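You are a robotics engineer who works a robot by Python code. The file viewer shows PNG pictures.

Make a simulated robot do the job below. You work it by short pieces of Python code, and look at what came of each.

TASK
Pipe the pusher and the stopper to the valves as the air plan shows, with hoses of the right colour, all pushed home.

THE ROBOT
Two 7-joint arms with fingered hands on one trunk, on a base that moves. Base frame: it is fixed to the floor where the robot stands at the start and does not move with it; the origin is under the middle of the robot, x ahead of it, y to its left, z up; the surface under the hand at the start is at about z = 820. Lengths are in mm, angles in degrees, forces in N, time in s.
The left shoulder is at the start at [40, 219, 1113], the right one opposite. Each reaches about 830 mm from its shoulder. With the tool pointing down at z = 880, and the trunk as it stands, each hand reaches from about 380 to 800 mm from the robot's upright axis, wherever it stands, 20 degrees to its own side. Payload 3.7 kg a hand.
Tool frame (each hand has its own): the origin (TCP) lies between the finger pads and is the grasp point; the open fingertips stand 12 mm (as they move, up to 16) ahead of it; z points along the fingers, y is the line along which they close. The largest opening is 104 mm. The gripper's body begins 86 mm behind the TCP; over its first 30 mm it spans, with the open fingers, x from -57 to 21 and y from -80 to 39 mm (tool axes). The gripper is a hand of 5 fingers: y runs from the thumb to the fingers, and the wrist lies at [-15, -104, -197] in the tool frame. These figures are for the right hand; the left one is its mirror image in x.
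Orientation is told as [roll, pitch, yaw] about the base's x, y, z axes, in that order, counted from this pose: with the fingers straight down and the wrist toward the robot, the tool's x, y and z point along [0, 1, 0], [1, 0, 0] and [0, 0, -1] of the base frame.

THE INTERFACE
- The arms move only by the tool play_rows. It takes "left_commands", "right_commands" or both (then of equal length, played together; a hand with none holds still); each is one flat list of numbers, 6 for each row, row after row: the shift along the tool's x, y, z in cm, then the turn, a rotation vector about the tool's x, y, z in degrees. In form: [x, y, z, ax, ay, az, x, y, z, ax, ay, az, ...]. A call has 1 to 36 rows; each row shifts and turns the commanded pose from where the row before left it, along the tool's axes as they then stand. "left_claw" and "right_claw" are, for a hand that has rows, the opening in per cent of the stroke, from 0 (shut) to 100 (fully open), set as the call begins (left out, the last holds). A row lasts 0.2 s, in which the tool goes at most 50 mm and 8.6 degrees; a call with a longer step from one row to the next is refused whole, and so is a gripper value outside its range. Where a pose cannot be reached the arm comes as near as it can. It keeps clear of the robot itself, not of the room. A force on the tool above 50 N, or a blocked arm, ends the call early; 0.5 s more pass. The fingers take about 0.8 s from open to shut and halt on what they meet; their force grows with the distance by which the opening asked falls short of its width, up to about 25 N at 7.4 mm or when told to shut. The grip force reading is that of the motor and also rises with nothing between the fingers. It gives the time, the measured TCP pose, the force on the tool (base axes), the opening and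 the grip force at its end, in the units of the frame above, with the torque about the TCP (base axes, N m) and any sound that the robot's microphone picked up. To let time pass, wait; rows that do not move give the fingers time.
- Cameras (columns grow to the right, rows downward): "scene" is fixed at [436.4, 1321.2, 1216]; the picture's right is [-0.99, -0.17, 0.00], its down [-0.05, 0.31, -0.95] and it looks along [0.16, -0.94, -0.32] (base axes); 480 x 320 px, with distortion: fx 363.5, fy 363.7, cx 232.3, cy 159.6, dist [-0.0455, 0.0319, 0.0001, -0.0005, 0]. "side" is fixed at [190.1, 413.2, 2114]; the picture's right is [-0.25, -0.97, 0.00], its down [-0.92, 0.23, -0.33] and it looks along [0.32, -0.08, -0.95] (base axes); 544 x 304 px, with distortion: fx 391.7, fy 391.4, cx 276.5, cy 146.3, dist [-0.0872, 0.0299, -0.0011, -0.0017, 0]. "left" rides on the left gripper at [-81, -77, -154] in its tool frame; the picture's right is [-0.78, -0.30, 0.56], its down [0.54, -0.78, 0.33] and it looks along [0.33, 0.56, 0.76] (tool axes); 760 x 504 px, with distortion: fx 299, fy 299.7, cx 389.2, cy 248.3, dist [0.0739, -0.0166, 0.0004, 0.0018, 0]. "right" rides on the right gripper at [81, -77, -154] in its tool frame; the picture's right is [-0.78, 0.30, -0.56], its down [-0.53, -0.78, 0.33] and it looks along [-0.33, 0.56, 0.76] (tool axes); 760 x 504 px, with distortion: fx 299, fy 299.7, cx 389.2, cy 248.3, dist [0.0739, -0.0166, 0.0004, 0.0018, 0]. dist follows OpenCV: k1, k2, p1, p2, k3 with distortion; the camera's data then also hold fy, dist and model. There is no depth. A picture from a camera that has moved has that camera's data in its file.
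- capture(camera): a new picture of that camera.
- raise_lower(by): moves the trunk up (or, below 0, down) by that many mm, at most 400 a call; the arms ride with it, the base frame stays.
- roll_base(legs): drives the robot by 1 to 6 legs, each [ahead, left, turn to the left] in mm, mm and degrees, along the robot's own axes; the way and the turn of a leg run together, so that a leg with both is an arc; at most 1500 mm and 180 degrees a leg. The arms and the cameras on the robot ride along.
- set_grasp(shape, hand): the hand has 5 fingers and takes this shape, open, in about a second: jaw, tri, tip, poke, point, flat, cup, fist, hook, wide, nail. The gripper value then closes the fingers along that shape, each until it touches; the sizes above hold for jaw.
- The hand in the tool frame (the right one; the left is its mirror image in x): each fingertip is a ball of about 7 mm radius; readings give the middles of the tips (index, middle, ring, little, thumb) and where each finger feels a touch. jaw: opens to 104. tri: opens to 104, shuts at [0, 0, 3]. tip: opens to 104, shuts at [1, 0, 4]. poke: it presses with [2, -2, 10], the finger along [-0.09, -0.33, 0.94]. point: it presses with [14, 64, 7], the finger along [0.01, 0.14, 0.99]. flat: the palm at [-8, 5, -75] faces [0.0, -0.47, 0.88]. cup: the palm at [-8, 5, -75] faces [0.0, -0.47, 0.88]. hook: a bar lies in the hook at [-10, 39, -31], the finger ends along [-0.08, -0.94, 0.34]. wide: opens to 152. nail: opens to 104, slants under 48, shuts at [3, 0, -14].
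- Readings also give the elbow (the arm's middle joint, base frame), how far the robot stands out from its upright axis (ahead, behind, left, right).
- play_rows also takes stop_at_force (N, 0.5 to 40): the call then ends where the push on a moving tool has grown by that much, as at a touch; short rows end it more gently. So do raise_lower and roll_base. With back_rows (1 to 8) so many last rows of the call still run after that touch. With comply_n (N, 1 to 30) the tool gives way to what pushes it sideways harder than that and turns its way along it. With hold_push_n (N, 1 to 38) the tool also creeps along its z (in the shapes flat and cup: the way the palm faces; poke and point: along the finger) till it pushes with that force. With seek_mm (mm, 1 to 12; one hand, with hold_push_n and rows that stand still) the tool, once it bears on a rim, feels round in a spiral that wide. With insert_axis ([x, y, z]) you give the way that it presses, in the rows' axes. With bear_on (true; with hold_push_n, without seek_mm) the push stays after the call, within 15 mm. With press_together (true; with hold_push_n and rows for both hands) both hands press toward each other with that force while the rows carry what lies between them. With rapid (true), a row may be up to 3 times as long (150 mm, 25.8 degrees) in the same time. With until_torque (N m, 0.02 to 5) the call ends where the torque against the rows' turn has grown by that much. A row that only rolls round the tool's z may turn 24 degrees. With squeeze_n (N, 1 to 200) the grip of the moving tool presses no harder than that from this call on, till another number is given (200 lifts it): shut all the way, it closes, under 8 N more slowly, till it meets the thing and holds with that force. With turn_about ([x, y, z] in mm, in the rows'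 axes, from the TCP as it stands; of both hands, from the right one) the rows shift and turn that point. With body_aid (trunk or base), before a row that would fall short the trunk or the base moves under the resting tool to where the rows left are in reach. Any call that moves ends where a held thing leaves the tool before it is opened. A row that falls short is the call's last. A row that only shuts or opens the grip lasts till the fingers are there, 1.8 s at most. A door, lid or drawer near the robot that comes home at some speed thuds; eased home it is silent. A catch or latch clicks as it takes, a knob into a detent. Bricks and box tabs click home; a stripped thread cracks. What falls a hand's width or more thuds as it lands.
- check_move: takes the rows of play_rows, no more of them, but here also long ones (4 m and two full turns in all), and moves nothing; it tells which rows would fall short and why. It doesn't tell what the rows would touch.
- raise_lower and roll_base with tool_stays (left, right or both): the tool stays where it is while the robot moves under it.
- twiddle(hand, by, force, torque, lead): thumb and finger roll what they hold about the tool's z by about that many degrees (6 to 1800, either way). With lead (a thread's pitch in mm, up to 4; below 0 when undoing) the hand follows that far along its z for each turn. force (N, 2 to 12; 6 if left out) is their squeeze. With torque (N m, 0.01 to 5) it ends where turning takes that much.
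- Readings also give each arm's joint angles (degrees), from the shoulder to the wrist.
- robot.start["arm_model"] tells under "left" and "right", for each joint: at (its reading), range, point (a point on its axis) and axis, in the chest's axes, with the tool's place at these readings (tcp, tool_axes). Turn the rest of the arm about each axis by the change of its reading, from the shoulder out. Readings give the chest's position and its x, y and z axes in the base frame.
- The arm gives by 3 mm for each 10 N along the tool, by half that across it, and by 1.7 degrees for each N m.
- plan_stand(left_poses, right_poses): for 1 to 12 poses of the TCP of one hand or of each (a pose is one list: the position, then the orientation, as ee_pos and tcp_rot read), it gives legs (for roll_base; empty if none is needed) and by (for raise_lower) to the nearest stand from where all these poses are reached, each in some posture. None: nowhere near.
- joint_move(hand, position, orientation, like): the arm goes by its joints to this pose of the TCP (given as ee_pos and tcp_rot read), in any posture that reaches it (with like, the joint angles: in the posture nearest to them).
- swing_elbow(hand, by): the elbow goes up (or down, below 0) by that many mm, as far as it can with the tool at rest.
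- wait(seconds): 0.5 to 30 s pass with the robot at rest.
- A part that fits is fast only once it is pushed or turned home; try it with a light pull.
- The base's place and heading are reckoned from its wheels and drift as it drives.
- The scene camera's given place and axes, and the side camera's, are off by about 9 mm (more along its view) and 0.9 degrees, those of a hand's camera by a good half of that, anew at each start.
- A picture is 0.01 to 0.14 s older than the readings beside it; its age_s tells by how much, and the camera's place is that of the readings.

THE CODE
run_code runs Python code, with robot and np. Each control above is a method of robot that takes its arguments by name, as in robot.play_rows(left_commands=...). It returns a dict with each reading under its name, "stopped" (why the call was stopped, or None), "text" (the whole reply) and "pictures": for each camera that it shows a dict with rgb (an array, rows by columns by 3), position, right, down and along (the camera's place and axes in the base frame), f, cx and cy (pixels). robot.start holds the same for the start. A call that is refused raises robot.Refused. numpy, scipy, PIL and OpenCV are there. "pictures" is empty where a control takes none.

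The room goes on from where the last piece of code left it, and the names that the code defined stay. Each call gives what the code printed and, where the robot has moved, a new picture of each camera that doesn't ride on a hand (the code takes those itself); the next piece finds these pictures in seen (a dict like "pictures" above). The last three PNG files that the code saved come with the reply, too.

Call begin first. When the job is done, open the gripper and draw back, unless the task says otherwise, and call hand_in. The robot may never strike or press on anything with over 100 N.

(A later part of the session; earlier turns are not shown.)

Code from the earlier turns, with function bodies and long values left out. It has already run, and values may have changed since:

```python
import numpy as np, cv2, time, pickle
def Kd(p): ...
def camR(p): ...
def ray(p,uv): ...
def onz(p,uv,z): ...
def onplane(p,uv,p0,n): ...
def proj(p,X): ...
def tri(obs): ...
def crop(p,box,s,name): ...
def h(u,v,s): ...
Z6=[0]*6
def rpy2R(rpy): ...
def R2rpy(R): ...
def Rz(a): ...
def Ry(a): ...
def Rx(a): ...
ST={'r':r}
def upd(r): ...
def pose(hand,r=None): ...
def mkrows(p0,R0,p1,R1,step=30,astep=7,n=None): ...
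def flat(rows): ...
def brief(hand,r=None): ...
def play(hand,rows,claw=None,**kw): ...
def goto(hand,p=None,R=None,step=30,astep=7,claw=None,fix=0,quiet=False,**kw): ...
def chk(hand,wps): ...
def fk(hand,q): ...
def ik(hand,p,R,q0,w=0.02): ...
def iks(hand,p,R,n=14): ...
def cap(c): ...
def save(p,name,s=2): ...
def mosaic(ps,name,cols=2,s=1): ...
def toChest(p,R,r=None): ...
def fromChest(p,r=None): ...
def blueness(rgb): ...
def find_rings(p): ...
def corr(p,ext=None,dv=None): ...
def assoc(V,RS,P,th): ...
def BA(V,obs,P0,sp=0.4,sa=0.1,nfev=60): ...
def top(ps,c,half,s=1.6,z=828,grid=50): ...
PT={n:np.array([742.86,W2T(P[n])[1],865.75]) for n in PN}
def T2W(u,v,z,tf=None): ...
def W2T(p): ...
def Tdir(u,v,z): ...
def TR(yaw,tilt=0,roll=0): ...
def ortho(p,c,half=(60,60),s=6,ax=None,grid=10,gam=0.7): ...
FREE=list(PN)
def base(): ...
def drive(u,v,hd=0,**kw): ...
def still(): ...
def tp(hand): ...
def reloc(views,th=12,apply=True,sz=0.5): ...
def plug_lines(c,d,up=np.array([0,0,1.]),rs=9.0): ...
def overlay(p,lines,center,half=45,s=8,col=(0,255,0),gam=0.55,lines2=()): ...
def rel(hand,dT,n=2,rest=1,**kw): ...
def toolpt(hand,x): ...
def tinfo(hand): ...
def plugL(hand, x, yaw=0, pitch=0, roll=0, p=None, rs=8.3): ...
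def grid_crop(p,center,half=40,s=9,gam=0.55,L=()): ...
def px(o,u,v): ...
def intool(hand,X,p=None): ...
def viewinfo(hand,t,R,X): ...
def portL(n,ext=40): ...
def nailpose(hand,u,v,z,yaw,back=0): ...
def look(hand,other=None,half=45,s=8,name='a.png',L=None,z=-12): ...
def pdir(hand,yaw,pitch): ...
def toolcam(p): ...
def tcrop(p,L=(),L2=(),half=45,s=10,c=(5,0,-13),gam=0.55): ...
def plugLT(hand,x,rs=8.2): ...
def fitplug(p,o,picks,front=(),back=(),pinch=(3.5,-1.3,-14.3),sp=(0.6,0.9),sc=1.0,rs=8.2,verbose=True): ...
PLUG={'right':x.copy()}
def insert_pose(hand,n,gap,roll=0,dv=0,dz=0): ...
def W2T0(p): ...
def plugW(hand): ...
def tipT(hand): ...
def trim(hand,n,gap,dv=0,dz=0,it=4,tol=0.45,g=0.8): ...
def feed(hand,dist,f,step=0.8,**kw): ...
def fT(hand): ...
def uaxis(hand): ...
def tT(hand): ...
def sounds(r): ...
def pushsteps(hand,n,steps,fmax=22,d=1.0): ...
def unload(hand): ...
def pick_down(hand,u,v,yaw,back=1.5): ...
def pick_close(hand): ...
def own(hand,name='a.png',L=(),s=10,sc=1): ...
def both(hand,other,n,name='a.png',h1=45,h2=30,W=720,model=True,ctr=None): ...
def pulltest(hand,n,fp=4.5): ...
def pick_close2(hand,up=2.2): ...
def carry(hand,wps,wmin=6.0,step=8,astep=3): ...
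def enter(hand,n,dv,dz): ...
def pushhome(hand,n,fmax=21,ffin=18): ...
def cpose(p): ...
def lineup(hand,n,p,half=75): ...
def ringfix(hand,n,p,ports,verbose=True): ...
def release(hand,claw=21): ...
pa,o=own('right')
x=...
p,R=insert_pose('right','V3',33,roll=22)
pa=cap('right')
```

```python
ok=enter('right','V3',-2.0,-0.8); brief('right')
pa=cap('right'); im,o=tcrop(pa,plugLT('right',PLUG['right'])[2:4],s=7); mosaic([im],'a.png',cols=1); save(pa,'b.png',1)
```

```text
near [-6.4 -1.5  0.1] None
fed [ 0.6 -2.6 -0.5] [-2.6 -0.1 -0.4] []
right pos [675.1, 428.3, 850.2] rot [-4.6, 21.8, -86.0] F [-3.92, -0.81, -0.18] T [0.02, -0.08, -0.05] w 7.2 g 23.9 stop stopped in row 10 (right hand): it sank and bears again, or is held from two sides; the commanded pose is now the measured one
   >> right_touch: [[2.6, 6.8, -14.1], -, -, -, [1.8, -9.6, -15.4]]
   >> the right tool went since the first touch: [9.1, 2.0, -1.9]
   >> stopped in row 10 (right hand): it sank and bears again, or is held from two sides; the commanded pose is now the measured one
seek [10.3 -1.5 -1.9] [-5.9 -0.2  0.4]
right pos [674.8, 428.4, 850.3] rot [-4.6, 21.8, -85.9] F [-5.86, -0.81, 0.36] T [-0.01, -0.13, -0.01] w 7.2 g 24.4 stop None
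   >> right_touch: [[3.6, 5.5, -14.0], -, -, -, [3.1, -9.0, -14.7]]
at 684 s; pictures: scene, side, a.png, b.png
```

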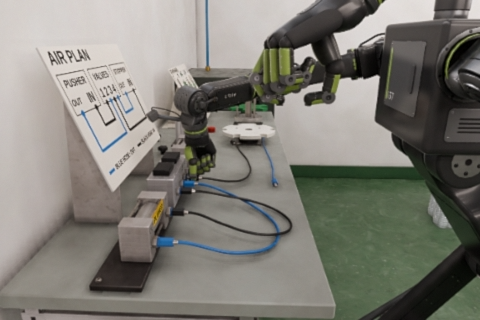

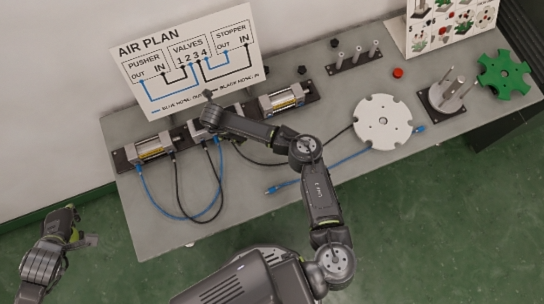

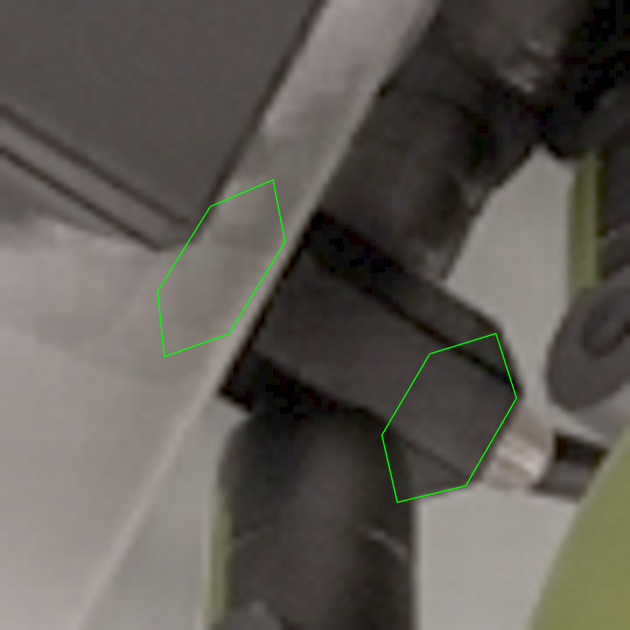

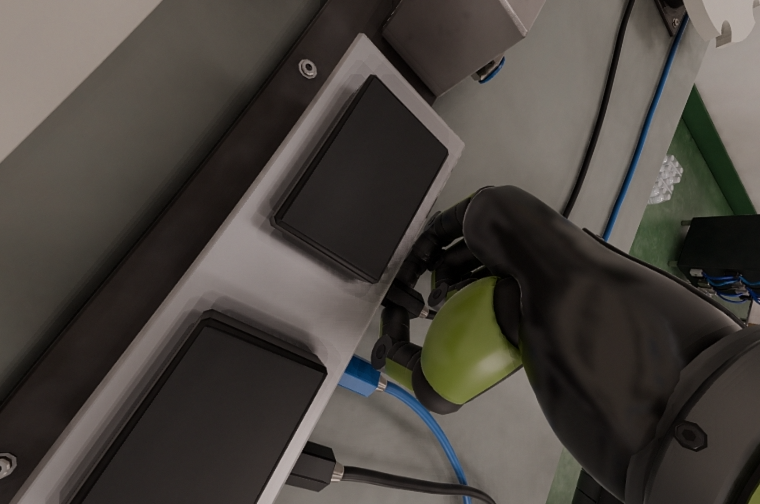

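```python
def pushhome(hand,n,fmax=21,ffin=17.5,tmax=20):
    snap=False
    for k in range(26):
        r=rel(hand,(1.0,0,0),n=2,rest=3); F=fT(hand); s=sounds(r); snap=snap or any('snap' in q for q in s); T=tT(hand)
        print(k,'tip',tipT(hand)[0]-PT[n],'F',F,'T',np.round(T[1:],2).tolist(),'w',r[hand+'_gripper_width'],s,r['stopped'] or '')
        if r['stopped'] or -F[0]>fmax or (snap and not s and -F[0]>ffin) or r[hand+'_gripper_width']<5 or np.abs(F[1:]).max()>8 or (tipT(hand)[0]-PT[n])[0]>tmax or abs(T[2])>0.35 or abs(T[1])>0.5: break
    return snap
snap=pushhome('right','V3'); print(snap); brief('right')
```

```text
0 tip [10.3 -1.5 -1.9] F [-5.3 -0.3  0.9] T [-0.08, 0.01] w 7.2 [] 
1 tip [10.5 -1.3 -2. ] F [-8.  -0.4  0.4] T [-0.12, -0.04] w 7.2 [] 
2 tip [11.  -1.3 -2.2] F [-10.6  -0.2   1.4] T [-0.2, -0.05] w 7.2 [] 
3 tip [11.5 -0.6 -2.7] F [-12.2  -1.1   1.3] T [-0.21, -0.06] w 7.2 [] 
4 tip [11.6 -0.4 -2.6] F [-13.4  -0.8   1.3] T [-0.22, -0.04] w 7.2 [] 
5 tip [11.9 -0.6 -2.8] F [-14.8  -0.    2.6] T [-0.26, -0.03] w 7.3 [] 
6 tip [11.1 -1.1 -1.8] F [-15.4  -0.1   1.5] T [-0.27, 0.0] w 7.3 [] 
7 tip [12.8 -1.8 -2.2] F [-16.9  -0.1   2.7] T [-0.2, -0.14] w 7.8 [] 
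8 tip [13.1 -1.9 -2. ] F [-17.5  -0.8   1.2] T [-0.21, -0.13] w 7.4 [] 
9 tip [12.8 -0.3 -3.1] F [-18.5  -0.8   3. ] T [-0.26, -0.12] w 7.4 [] 
10 tip [13.2 -0.3 -3.1] F [-19.4  -0.6   3.4] T [-0.28, -0.15] w 7.4 [] 
11 tip [15.1 -2.1 -2.3] F [-19.7  -0.8   3.5] T [-0.28, -0.18] w 7.4 [] 
12 tip [17.  -0.3 -2.6] F [-17.4  -0.6   1.6] T [-0.22, -0.14] w 7.2 ['heard: snap'] 
13 tip [17.2 -0.2 -2.7] F [-18.1  -0.7   2.5] T [-0.21, -0.13] w 7.2 [] 
True
right pos [681.5, 430.5, 849.5] rot [-4.6, 21.7, -86.1] F [-17.89, -2.66, 2.47] T [0.02, -0.21, -0.13] w 7.2 g 23.8 stop None
   >> right_touch: [[2.3, 7.8, -14.0], -, -, -, [0.5, -8.3, -15.4]]
at 699 s; pictures: scene, side
```

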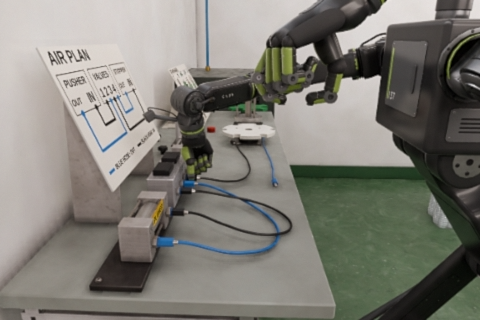

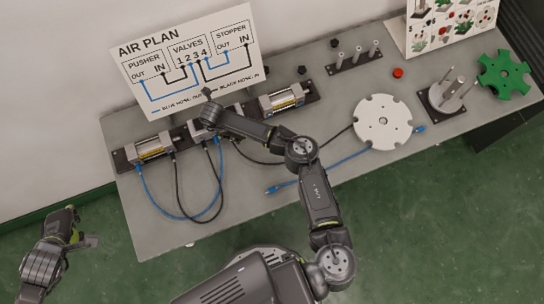

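```python
pushsteps('right','V3',2,fmax=20)
pulltest('right','V3')
if release('right'):
    FREE.remove('V3')
    goto('right',T2W(661,330,930),TR(-90,0,15)); still(); pa=cap('right')
    goto('right',T2W(560,250,920),TR(-25,5,5),claw=27); still(); v1=cap('right')
    goto('right',T2W(510,265,885),TR(0,0,0)); still(); v2=cap('right'); print(ST['r']['right_joint angles'])
    mosaic([ortho(pa,T2W(*PT['V3'])-Tdir(10,-20,0),half=(45,30),s=8)],'a.png',cols=1)
    mosaic([ortho(p,T2W(510,285,826.7),half=(100,80),s=3.5) for p in [v1,v2]],'b.png')
```

```text
0 tip [17.5 -0.1 -2.8] F [-19.9  -0.8   2.8] T [0.03, -0.28, -0.18] w 7.2 [] None
1 tip [19.7 -1.1 -3.4] F [-22.1  -0.2   3.2] T [-0.0, -0.29, -0.17] w 7.2 [] None
 pull tip [16.7 -1.1 -2.4] F [6.6 3.8 1.5] w 7.1 [] None
unloaded [0.5 3.2 2.2]
right pos [682.4, 427.7, 849.9] rot [-4.7, 21.8, -86.1] F [0.06, 0.58, 0.63] T [-0.02, 0.0, 0.02] w 22.8 g 0.2 stop None
right pos [663.6, 420.1, 897.1] rot [-4.6, 21.8, -86.1] F [-0.5, 0.4, 0.4] T [-0.03, 0.0, -0.01] w 22.8 g 0.0 stop None
right pos [618.6, 391.6, 932.2] rot [0.1, 15.1, -83.6] F [0.8, -1.0, -0.1] T [0.0, -0.02, 0.05] w 22.8 g 0.1 stop None
right pos [524.7, 303.3, 919.8] rot [5.0, 4.9, -18.2] F [-0.6, -0.3, -0.1] T [0.02, 0.03, -0.01] w 27.0 g 0.1 stop None
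right pos [487.9, 309.0, 893.3] rot [0.9, 0.8, 0.7] F [0.2, 0.1, -0.5] T [0.01, -0.01, -0.01] w 27.0 g 0.0 stop None
   >> right hand out of reach, approached as far as the arm can: row 4 (row 4: joint 4 at its end (1 is at the shoulder); short by 14.0 mm and 6.0 degrees)
[94.7, 61.1, -117.3, 143.9, -145.0, 77.4, -79.6]
at 725 s; pictures: scene, side, a.png, b.png
```

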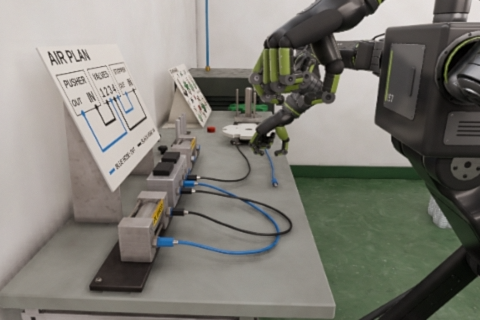

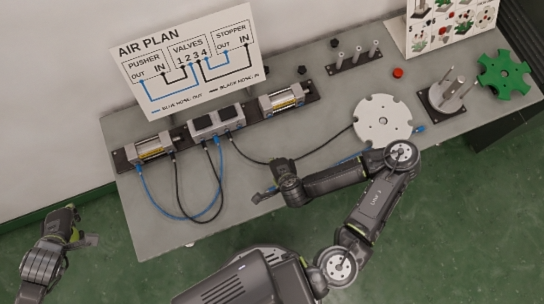

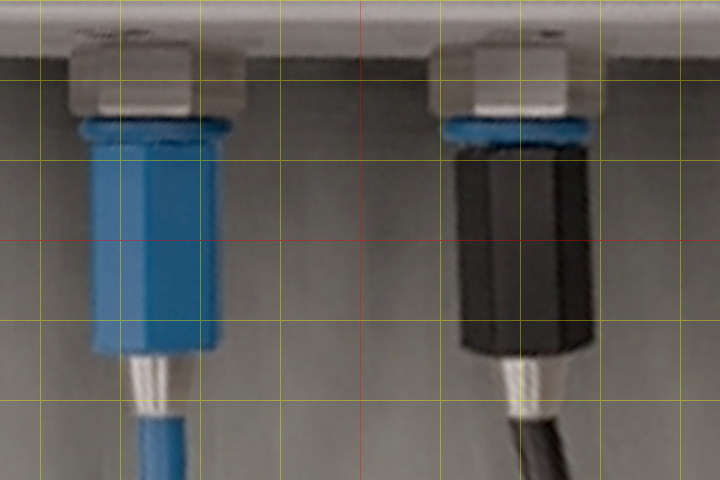

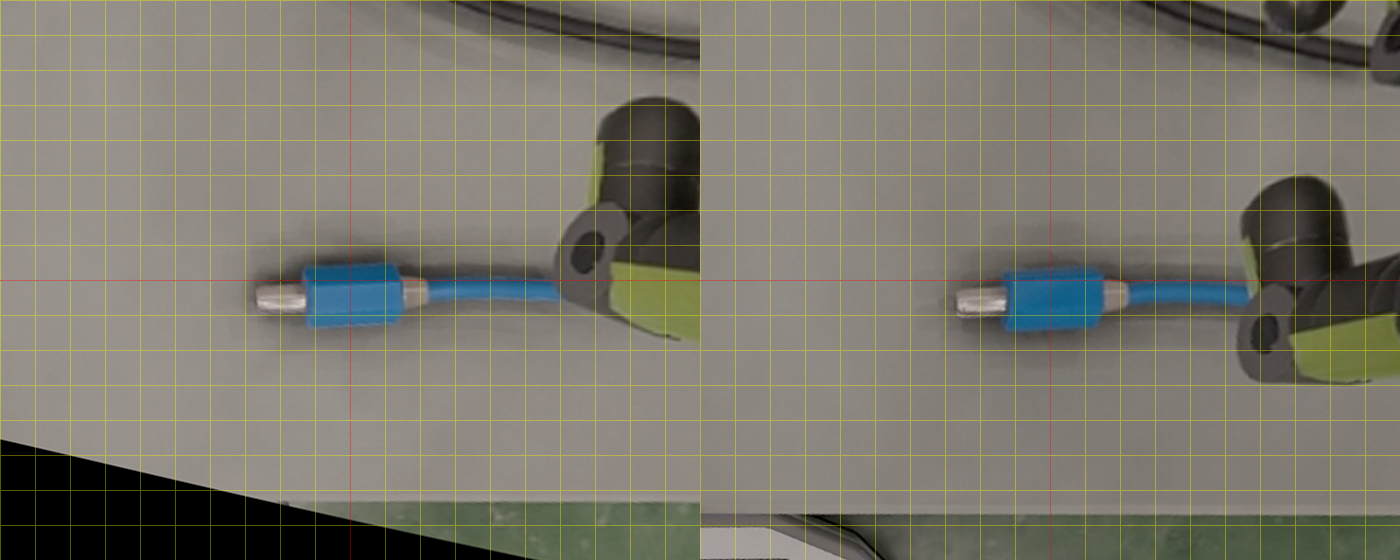

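```python
upd(robot.raise_lower(by=50))
PLUG['right']=np.array([3.5,-1.2,-13.8,0.01,-4,30.])
p,R=insert_pose('right','V4',35,roll=22); p2,R2=insert_pose('right','V4',-18,roll=22)
chk('right',[(T2W(505,280,850),TR(2.5)),(T2W(505,280,813),TR(2.5)),(T2W(520,280,840),TR(-10,0,0)),(T2W(640,280,845),TR(-60,0,10)),(p,R),(p2,R2)])
goto('right',T2W(507,275,870),TR(2.5)); still(); v2=cap('right')
mosaic([ortho(v2,T2W(505,284.5,826.7),half=(50,40),s=7)],'a.png',cols=1)
```

```text
right hand would fall short: row 2, 3, 4 (row 2: joint 5 at its end (1 is at the shoulder); short by 13.0 mm and 1.0 degrees; another posture of the arm reaches the last pose; with body_aid the robot looks for a place from which the rows are in reach)
right fingertips at the last pose, as now bent (base frame): [[693.0, 362.0, 858.0], [682.0, 371.0, 899.0], [667.0, 369.0, 909.0], [657.0, 366.0, 916.0], [688.0, 401.0, 875.0]]
right pos [470.9, 319.4, 870.6] rot [0.0, 0.2, 8.8] F [-0.3, 0.0, -0.2] T [0.01, 0.03, -0.03] w 27.0 g 0.2 stop None
at 729 s; pictures: scene, side, a.png
```

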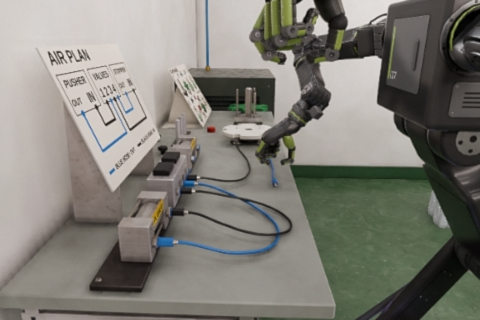

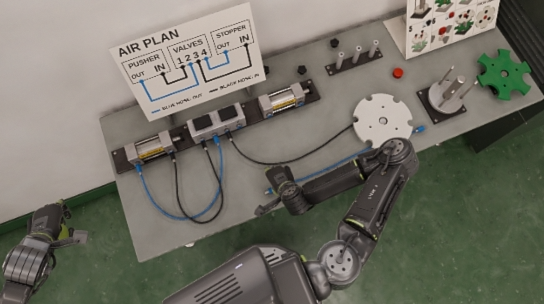

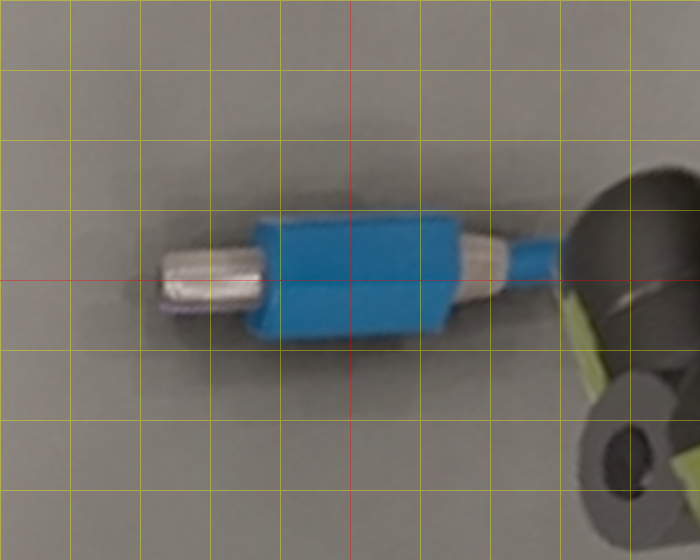

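```python
print(ST['r']['right_joint angles'],W2T(ST['r']['right_elbow']))
r=upd(robot.swing_elbow(hand='right',by=60)); print(r['right_joint angles'],W2T(r['right_elbow']),r['stopped'])
chk('right',[(T2W(505,280,850),TR(2.5)),(T2W(505,280,811),TR(2.5)),(T2W(520,280,840),TR(-10,0,0)),(T2W(640,280,845),TR(-60,0,10)),(p,R),(p2,R2)])
```

```text
[79.5, 58.2, -120.4, 139.7, -164.1, 72.7, -80.1] [ 385.2  -21.1 1176.5]
[79.5, 58.2, -120.4, 139.7, -164.1, 72.7, -80.1] [ 385.2  -21.1 1176.5] None
right hand would fall short: row 1, 2, 3 (row 1: joint 5 at its end (1 is at the shoulder); short by 17.0 mm and 1.0 degrees; another posture of the arm reaches the last pose; with body_aid the robot looks for a place from which the rows are in reach)
right fingertips at the last pose, as now bent (base frame): [[693.0, 363.0, 858.0], [682.0, 372.0, 899.0], [667.0, 369.0, 909.0], [656.0, 367.0, 916.0], [687.0, 402.0, 875.0]]
at 729 s; pictures: scene, side
```

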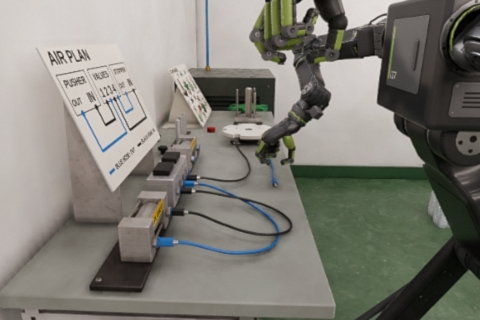

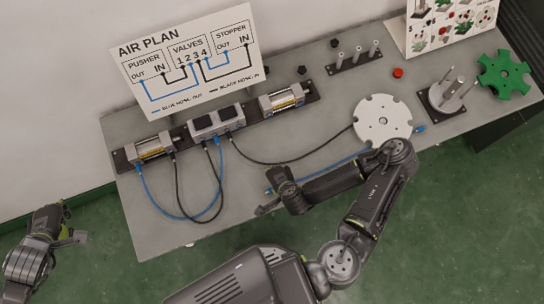

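```python
goto('right',T2W(580,250,980),TR(-25,5,5))
upd(robot.raise_lower(by=-50))
drive(122,525)
still(); v1=cap('right')
goto('right',T2W(600,200,920),TR(-40,10,10)); still(); v2=cap('right')
goto('right',T2W(515,275,875),TR(2.5)); still(); v3=cap('right'); print(ST['r']['right_joint angles'])
reloc([v1,v2,v3],th=15)
p,R=insert_pose('right','V4',35,roll=22); p2,R2=insert_pose('right','V4',-24,roll=22)
chk('right',[(T2W(505,280,850),TR(2.5)),(T2W(505,280,810),TR(2.5)),(T2W(520,280,840),TR(-10,0,0)),(T2W(640,280,845),TR(-60,0,10)),(p,R),(p2,R2)])
mosaic([ortho(v3,T2W(505,284.5,826.7),half=(50,40),s=7)],'a.png',cols=1)
```

```text
right pos [542.4, 305.0, 979.3] rot [4.8, 5.0, -18.2] F [-0.3, -0.1, 0.2] T [0.0, 0.0, 0.03] w 27.0 g 0.0 stop None
base [122.3 522.6   0.3] None
right pos [572.6, 257.1, 919.8] rot [10.4, 10.0, -31.6] F [0.0, -0.9, 0.0] T [-0.01, 0.02, 0.01] w 27.0 g 0.0 stop None
right pos [478.0, 322.2, 875.0] rot [-0.3, -0.1, 8.4] F [-0.2, -0.1, 0.2] T [-0.01, -0.03, -0.01] w 27.0 g 0.1 stop None
[86.9, 72.8, -110.7, 135.6, -145.8, 62.0, -101.8]
reloc ['0V4', '0SO', '0SI', '1V4', '1SO', '1SI', '2V4', '2SO'] rms 0.36 tf [6.25, -1.9, -9.02, 0.52] shift at V2 [ 1.1 -2.1 -0. ] dA 0.01
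every row is in reach
right fingertips at the last pose, as now bent (base frame): [[701.0, 361.0, 857.0], [690.0, 370.0, 898.0], [675.0, 367.0, 908.0], [665.0, 365.0, 915.0], [695.0, 400.0, 874.0]]
at 740 s; pictures: scene, side, a.png
```

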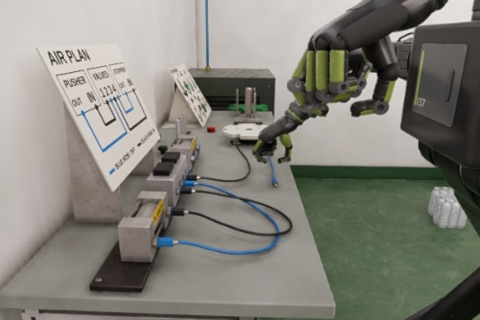

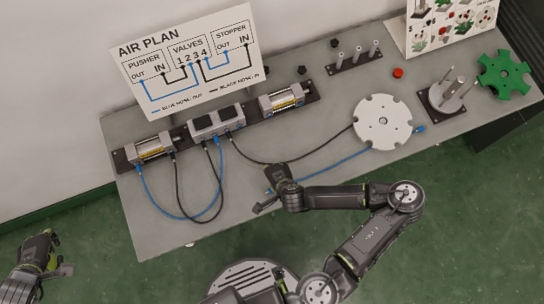

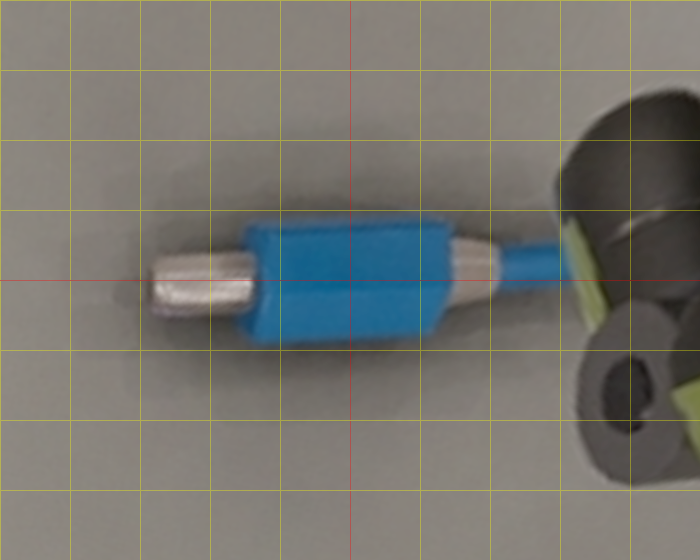

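```python
if pick_down('right',505,285.3,2.7,back=2.5):
    r=play('right',[Z6]*4,hold_push_n=3); brief('right')
    p0=cap('right')
    if pick_close2('right',up=1.9):
        p1=cap('right')
        mosaic([tcrop(p0,s=7)[0],tcrop(p1,s=7)[0]],'a.png')
```

```text
right pos [470.6, 324.5, 812.2] rot [0.1, -0.3, 8.8] F [-0.04, -0.1, 1.44] T [0.03, -0.06, -0.02] w 27.7 g 0.1 stop None
   >> right_touch: [[6.2, 16.9, -7.2], -, -, -, [1.0, -21.2, -7.5]]
  T [506.  280.1 811.7] tips [[1.9, 20.9, -14.0], [-9.3, -2.9, -47.3], [1.6, -22.4, -14.3]]
right pos [470.4, 324.6, 812.7] rot [0.2, -0.6, 8.8] F [-0.79, -0.39, 3.45] T [0.03, -0.09, 0.01] w 28.3 g 0.1 stop None
   >> right_touch: [[5.8, 16.4, -6.4], -, -, -, -]
right pos [469.9, 324.5, 814.4] rot [0.0, -0.3, 8.8] F [0.15, -0.12, 0.94] T [-0.01, -0.01, -0.01] w 12.1 g 4.6 stop None
   >> right_touch: [[3.0, 8.1, -14.7], -, -, -, [3.0, -9.6, -14.0]]
  T [505.3 280.2 813.9] tips [[2.8, 12.6, -13.9], [-9.4, -2.6, -57.2], [3.0, -15.4, -14.9]]
right pos [471.0, 324.0, 824.4] rot [0.1, -0.3, 8.7] F [-0.15, -0.03, -0.2] T [-0.01, 0.01, -0.02] w 8.2 g 23.7 stop None
   >> right_touch: [[2.9, 6.6, -14.8], -, -, -, [1.7, -8.8, -14.6]]
  T [506.3 279.6 823.9] tips [[3.2, 10.1, -13.6], [-9.5, -2.3, -58.5], [1.9, -14.2, -15.2]]
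at 756 s; pictures: scene, side, a.png
```

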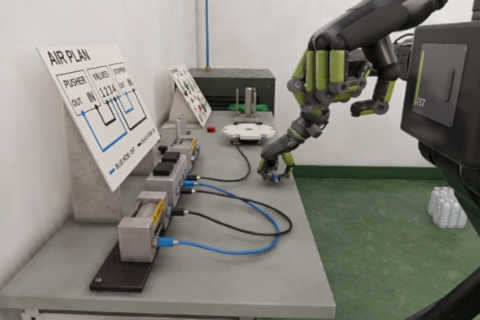

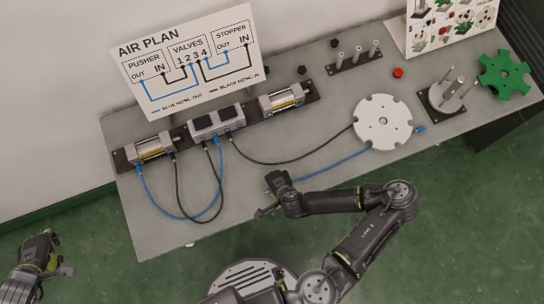

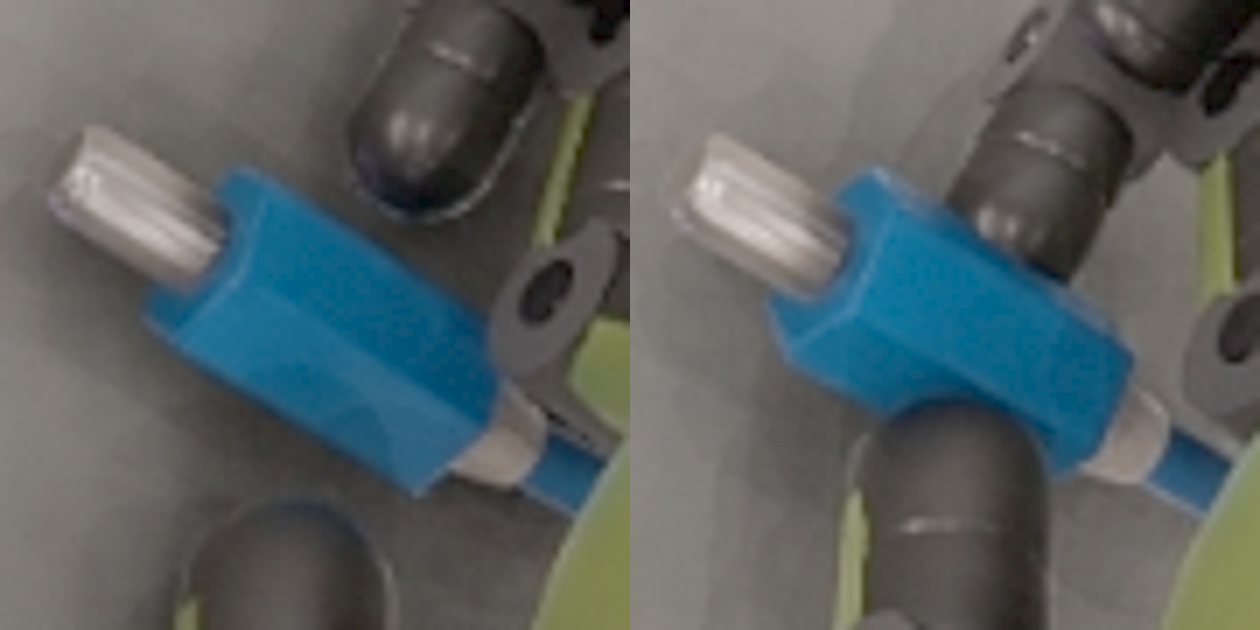

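```python
def carry(hand,wps,wmin=6.0,step=8,astep=3,**kw):
    for p,R in wps:
        r=goto(hand,p,R,step=step,astep=astep,**kw)
        if r['stopped'] or r[hand+'_gripper_width']<wmin: print('GRIP/STOP PROBLEM'); return False
    return True
p,R=insert_pose('right','V4',45,roll=22)
ok=carry('right',[(T2W(525,320,850),TR(-15,0,0)),(T2W(600,305,860),TR(-60,0,10)),(p+[0,0,4],R),(p,R)],stop_at_force=4)
upd(robot.wait(seconds=2)); pa,o=own('right'); print(ST['r']['right_joint angles'])
```

```text
right pos [483.9, 367.0, 851.1] rot [-0.1, 0.1, -8.6] F [-0.1, -0.4, -0.8] T [0.0, -0.04, -0.01] w 8.2 g 24.2 stop None
   >> right_touch: [[2.9, 7.3, -13.7], -, -, -, [1.9, -9.0, -14.7]]
right pos [561.1, 360.8, 862.3] rot [-0.3, 10.0, -53.7] F [0.1, -0.3, -0.2] T [-0.01, 0.02, 0.02] w 7.6 g 23.3 stop None
   >> right_touch: [[3.5, 7.7, -14.2], -, -, -, [4.3, -7.7, -13.4]]
right pos [628.3, 374.8, 854.5] rot [-3.6, 21.7, -83.6] F [-0.2, 0.6, -0.4] T [-0.01, 0.0, 0.03] w 7.7 g 24.0 stop None
   >> right_touch: [[2.7, 6.6, -14.4], -, -, -, [3.7, -8.5, -16.2]]
right pos [625.8, 377.0, 853.2] rot [-4.2, 22.2, -83.9] F [-0.2, 0.2, -0.5] T [0.02, -0.02, 0.02] w 7.7 g 24.5 stop None
   >> right_touch: [[2.9, 6.9, -14.8], -, -, -, [4.3, -8.2, -14.7]]
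[77.1, 32.8, -85.9, 74.9, -108.5, 96.8, -49.6]
at 769 s; pictures: scene, side, a.png
```

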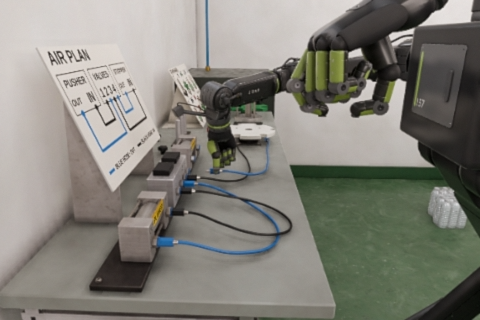

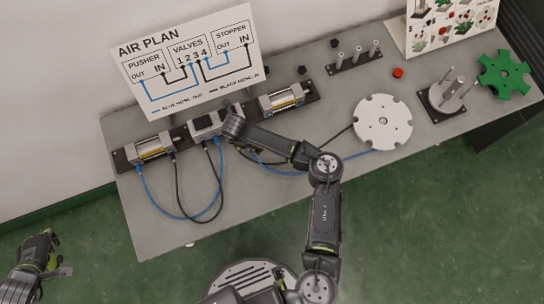

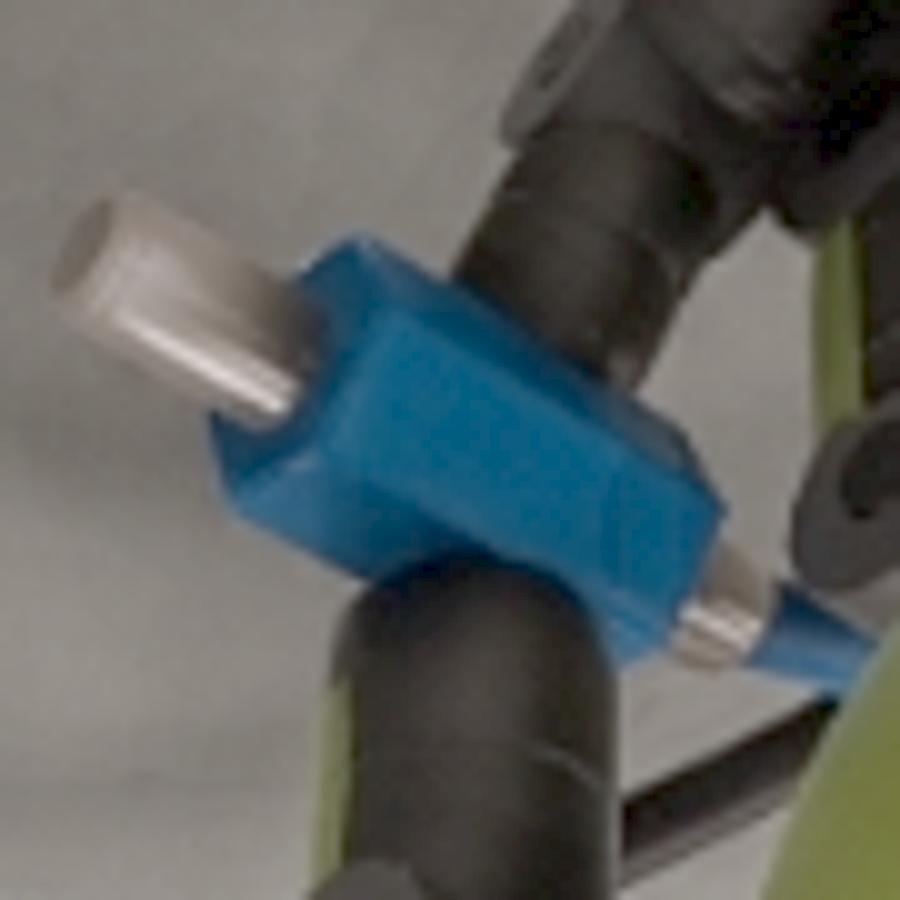

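```python
x=fitplug(pa,o,[(27,(85,245)),(-21,(730,617))],front=[(360,235),(392,310),(325,452),(230,500),(207,415)],back=[(682,435),(725,515),(668,645)],pinch=(3.3,-0.8,-14.5))
PLUG['right']=x
p,R=insert_pose('right','V4',36,roll=22); r=goto('right',p,R,step=2,astep=1)
still(); pa=cap('right'); lineup('right','V4',pa); save(pa,'b.png',1)
e=ringfix('right','V4',pa,['V3','V4','SO'])
```

```text
plug centre [  5.5  -0.9 -14.7] yaw,pitch,roll [-4.5 -4.  39.6] tip [ 32.4  -3.  -16.5] res [ 0.9  0.4 -0.5 -0.1 -0.2 -0.1 -0.3  0.1 -0.2 -0.4 -0.2 -0.1 -0.3  0.1  0.3 -0.   0.4  0.   0.3  0.2] sd [0.4 0.4 0.7 0.6 0.8 1.2]
right pos [633.2, 379.9, 854.0] rot [-5.8, 21.9, -88.7] F [-0.2, -0.6, -0.6] T [0.02, -0.01, 0.03] w 8.0 g 23.4 stop None
   >> right_touch: [[2.9, 6.9, -14.1], -, -, -, [2.1, -8.1, -15.2]]
tip-port (camera pose) [-35.    1.4  -0.1] (reading) [-35.7   0.8   1.3] dir [-0.   0.1] cam [ 27.9  15.5 149. ]
V3 bearing 10.68 dia 17.91
V4 bearing -6.55 dia 17.8
SO bearing -41.06 dia 17.65
camera shift [-0.6  0.8 -0.1] res [-0.  0. -0.] tip-port [-35.    0.7   0.8]
at 770 s; pictures: scene, side, a.png, b.png
```

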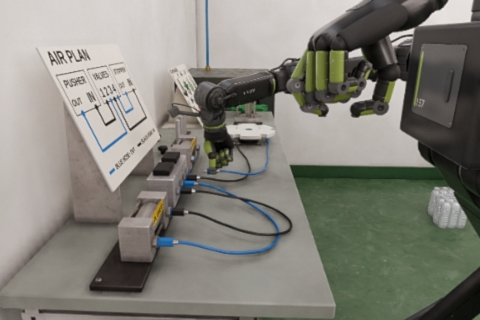

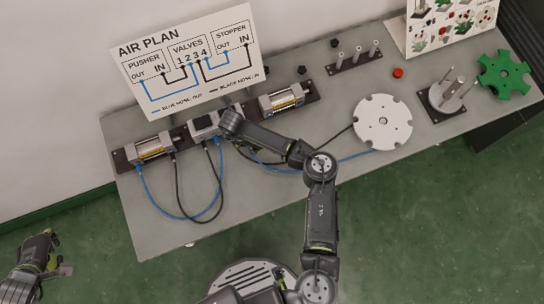

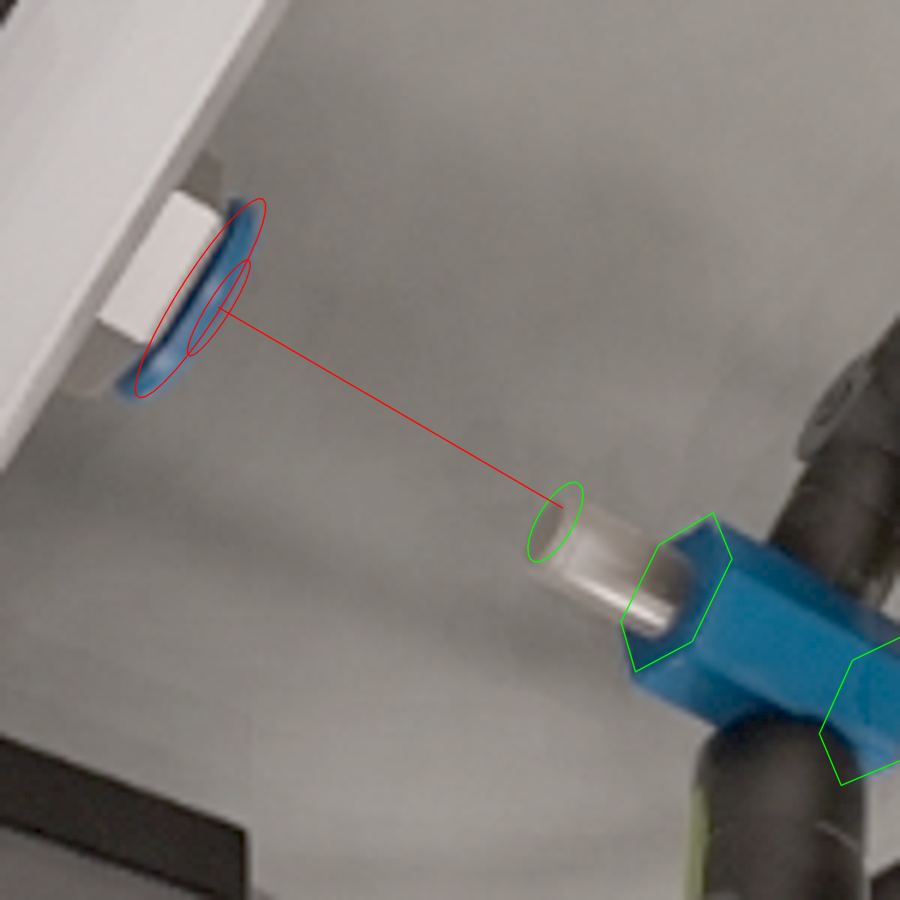

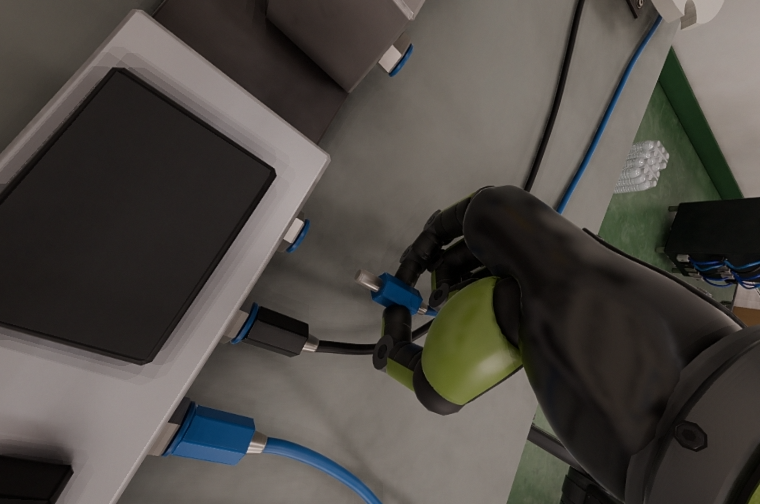

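```python
ok=enter('right','V4',-1.0,-1.4); brief('right')
if ok:
    r=feed('right',8,4); print(tipT('right')[0]-PT['V4'],fT('right'))
    snap=pushhome('right','V4'); print(snap)
pa=cap('right'); save(pa,'b.png',1)
```

```text
near [-6.3 -0.9 -1.5] None
fed [ 5.4  0.2 -0.3] [-1.   0.  -0.3] []
right pos [674.1, 383.5, 852.5] rot [-5.6, 21.8, -88.7] F [-0.99, -0.08, -0.29] T [-0.01, -0.04, 0.02] w 8.4 g 23.9 stop None
   >> right_touch: [[3.3, 6.8, -14.0], -, -, -, [2.4, -8.8, -14.8]]
[ 6.8 -1.3 -1.1] [-2.1 -0.7 -0.2]
0 tip [ 7.  -1.  -1.3] F [-3.3 -0.5  0. ] T [-0.05, -0.02] w 8.3 [] 
1 tip [ 7.5 -0.5 -0.6] F [-5.5 -0.6 -0.4] T [-0.08, -0.02] w 8.3 [] 
2 tip [ 7.9 -0.3 -0.9] F [-6.4 -0.7  0. ] T [-0.12, -0.02] w 8.0 [] 
3 tip [ 8.8 -1.3 -0.6] F [-7.9 -0.4 -0.4] T [-0.12, 0.0] w 8.0 [] 
4 tip [ 7.7 -1.8 -2.6] F [-8.9 -1.  -0.1] T [-0.14, -0.02] w 7.6 [] 
5 tip [ 9.6  0.6 -0.7] F [-11.5  -0.2   0.3] T [-0.21, -0.05] w 7.6 [] 
6 tip [ 9.9  0.6 -0.8] F [-12.   -0.6   0.5] T [-0.17, -0.05] w 7.6 [] 
7 tip [10.7 -0.4 -2. ] F [-13.5  -0.4   0.4] T [-0.21, -0.04] w 7.6 [] 
8 tip [10.8 -0.4 -1.7] F [-14.6  -0.5   0.2] T [-0.23, -0.06] w 7.5 [] 
9 tip [10.7 -0.4 -2.8] F [-16.5  -0.4   0.8] T [-0.28, -0.11] w 7.5 [] 
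10 tip [14.   0.3 -1.7] F [-12.    0.2   0.6] T [-0.21, -0.04] w 7.5 ['heard: snap'] 
11 tip [14.4  0.2 -1.7] F [-13.5   0.2   1.6] T [-0.2, -0.05] w 7.5 [] 
12 tip [14.4  0.1 -1.4] F [-15.   -0.3   1.4] T [-0.26, -0.07] w 7.6 [] 
13 tip [15.4 -0.3 -1.4] F [-17.1  -0.7   1.3] T [-0.29, -0.08] w 7.6 [] 
14 tip [16.4 -0.4 -1.4] F [-17.7   0.4   2.2] T [-0.23, -0.16] w 7.7 [] 
True
at 795 s; pictures: scene, side, b.png
```

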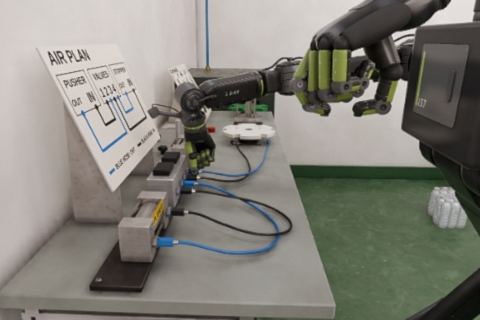

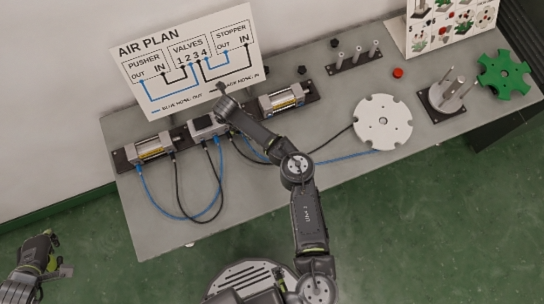

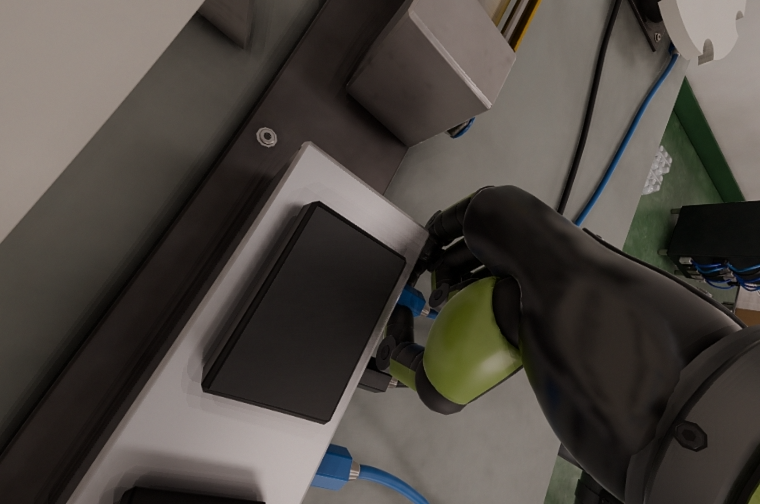

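```python
pushsteps('right','V4',2,fmax=19)
pulltest('right','V4')
if release('right'):
    FREE.remove('V4')
    goto('right',T2W(661,300,930),TR(-90,0,15)); still(); pa=cap('right')
    goto('right',T2W(560,200,940),TR(-70,25,5),claw=27); still(); v1=cap('right')
    goto('right',T2W(560,120,1000),TR(-50,15,5)); still(); v2=cap('right')
    mosaic([ortho(pa,T2W(*PT['V4'])-Tdir(10,-20,0),half=(45,30),s=8)],'a.png',cols=1)
    mosaic([v1,v2],'b.png')
    mosaic([ortho(v2,T2W(600,0,823),half=(350,200),s=2,grid=50)],'c.png',cols=1)
```

```text
0 tip [16.5 -0.5 -1.4] F [-17.7   0.5   1. ] T [-0.05, -0.22, -0.14] w 7.6 [] None
1 tip [17.6  0.3 -1.2] F [-19.5   0.9   1.2] T [-0.03, -0.26, -0.17] w 7.6 [] None
 pull tip [14.2  0.2 -1.7] F [ 5.1  0.6 -0.7] w 7.6 [] None
unloaded [ 0.   0.7 -0.2]
right pos [684.6, 383.3, 849.7] rot [-5.8, 21.8, -88.7] F [0.2, 0.08, 0.16] T [0.01, 0.01, 0.01] w 22.4 g 0.1 stop None
right pos [668.3, 374.3, 900.5] rot [-5.7, 21.9, -88.7] F [-0.5, -1.0, -0.3] T [-0.02, -0.01, -0.06] w 22.4 g 0.1 stop None
right pos [619.7, 359.7, 927.9] rot [0.2, 14.6, -83.7] F [-0.1, 0.3, -0.4] T [0.02, 0.01, 0.0] w 22.4 g 0.1 stop None
right pos [532.9, 250.6, 940.9] rot [25.4, 4.8, -61.5] F [-0.7, 0.0, 0.2] T [0.03, 0.0, -0.01] w 28.2 g 0.1 stop None
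right pos [543.7, 173.9, 1000.2] rot [14.9, 4.6, -42.4] F [-0.1, 0.1, 0.2] T [0.0, 0.02, -0.02] w 28.2 g 0.0 stop None
at 818 s; pictures: scene, side, a.png, b.png, c.png
```

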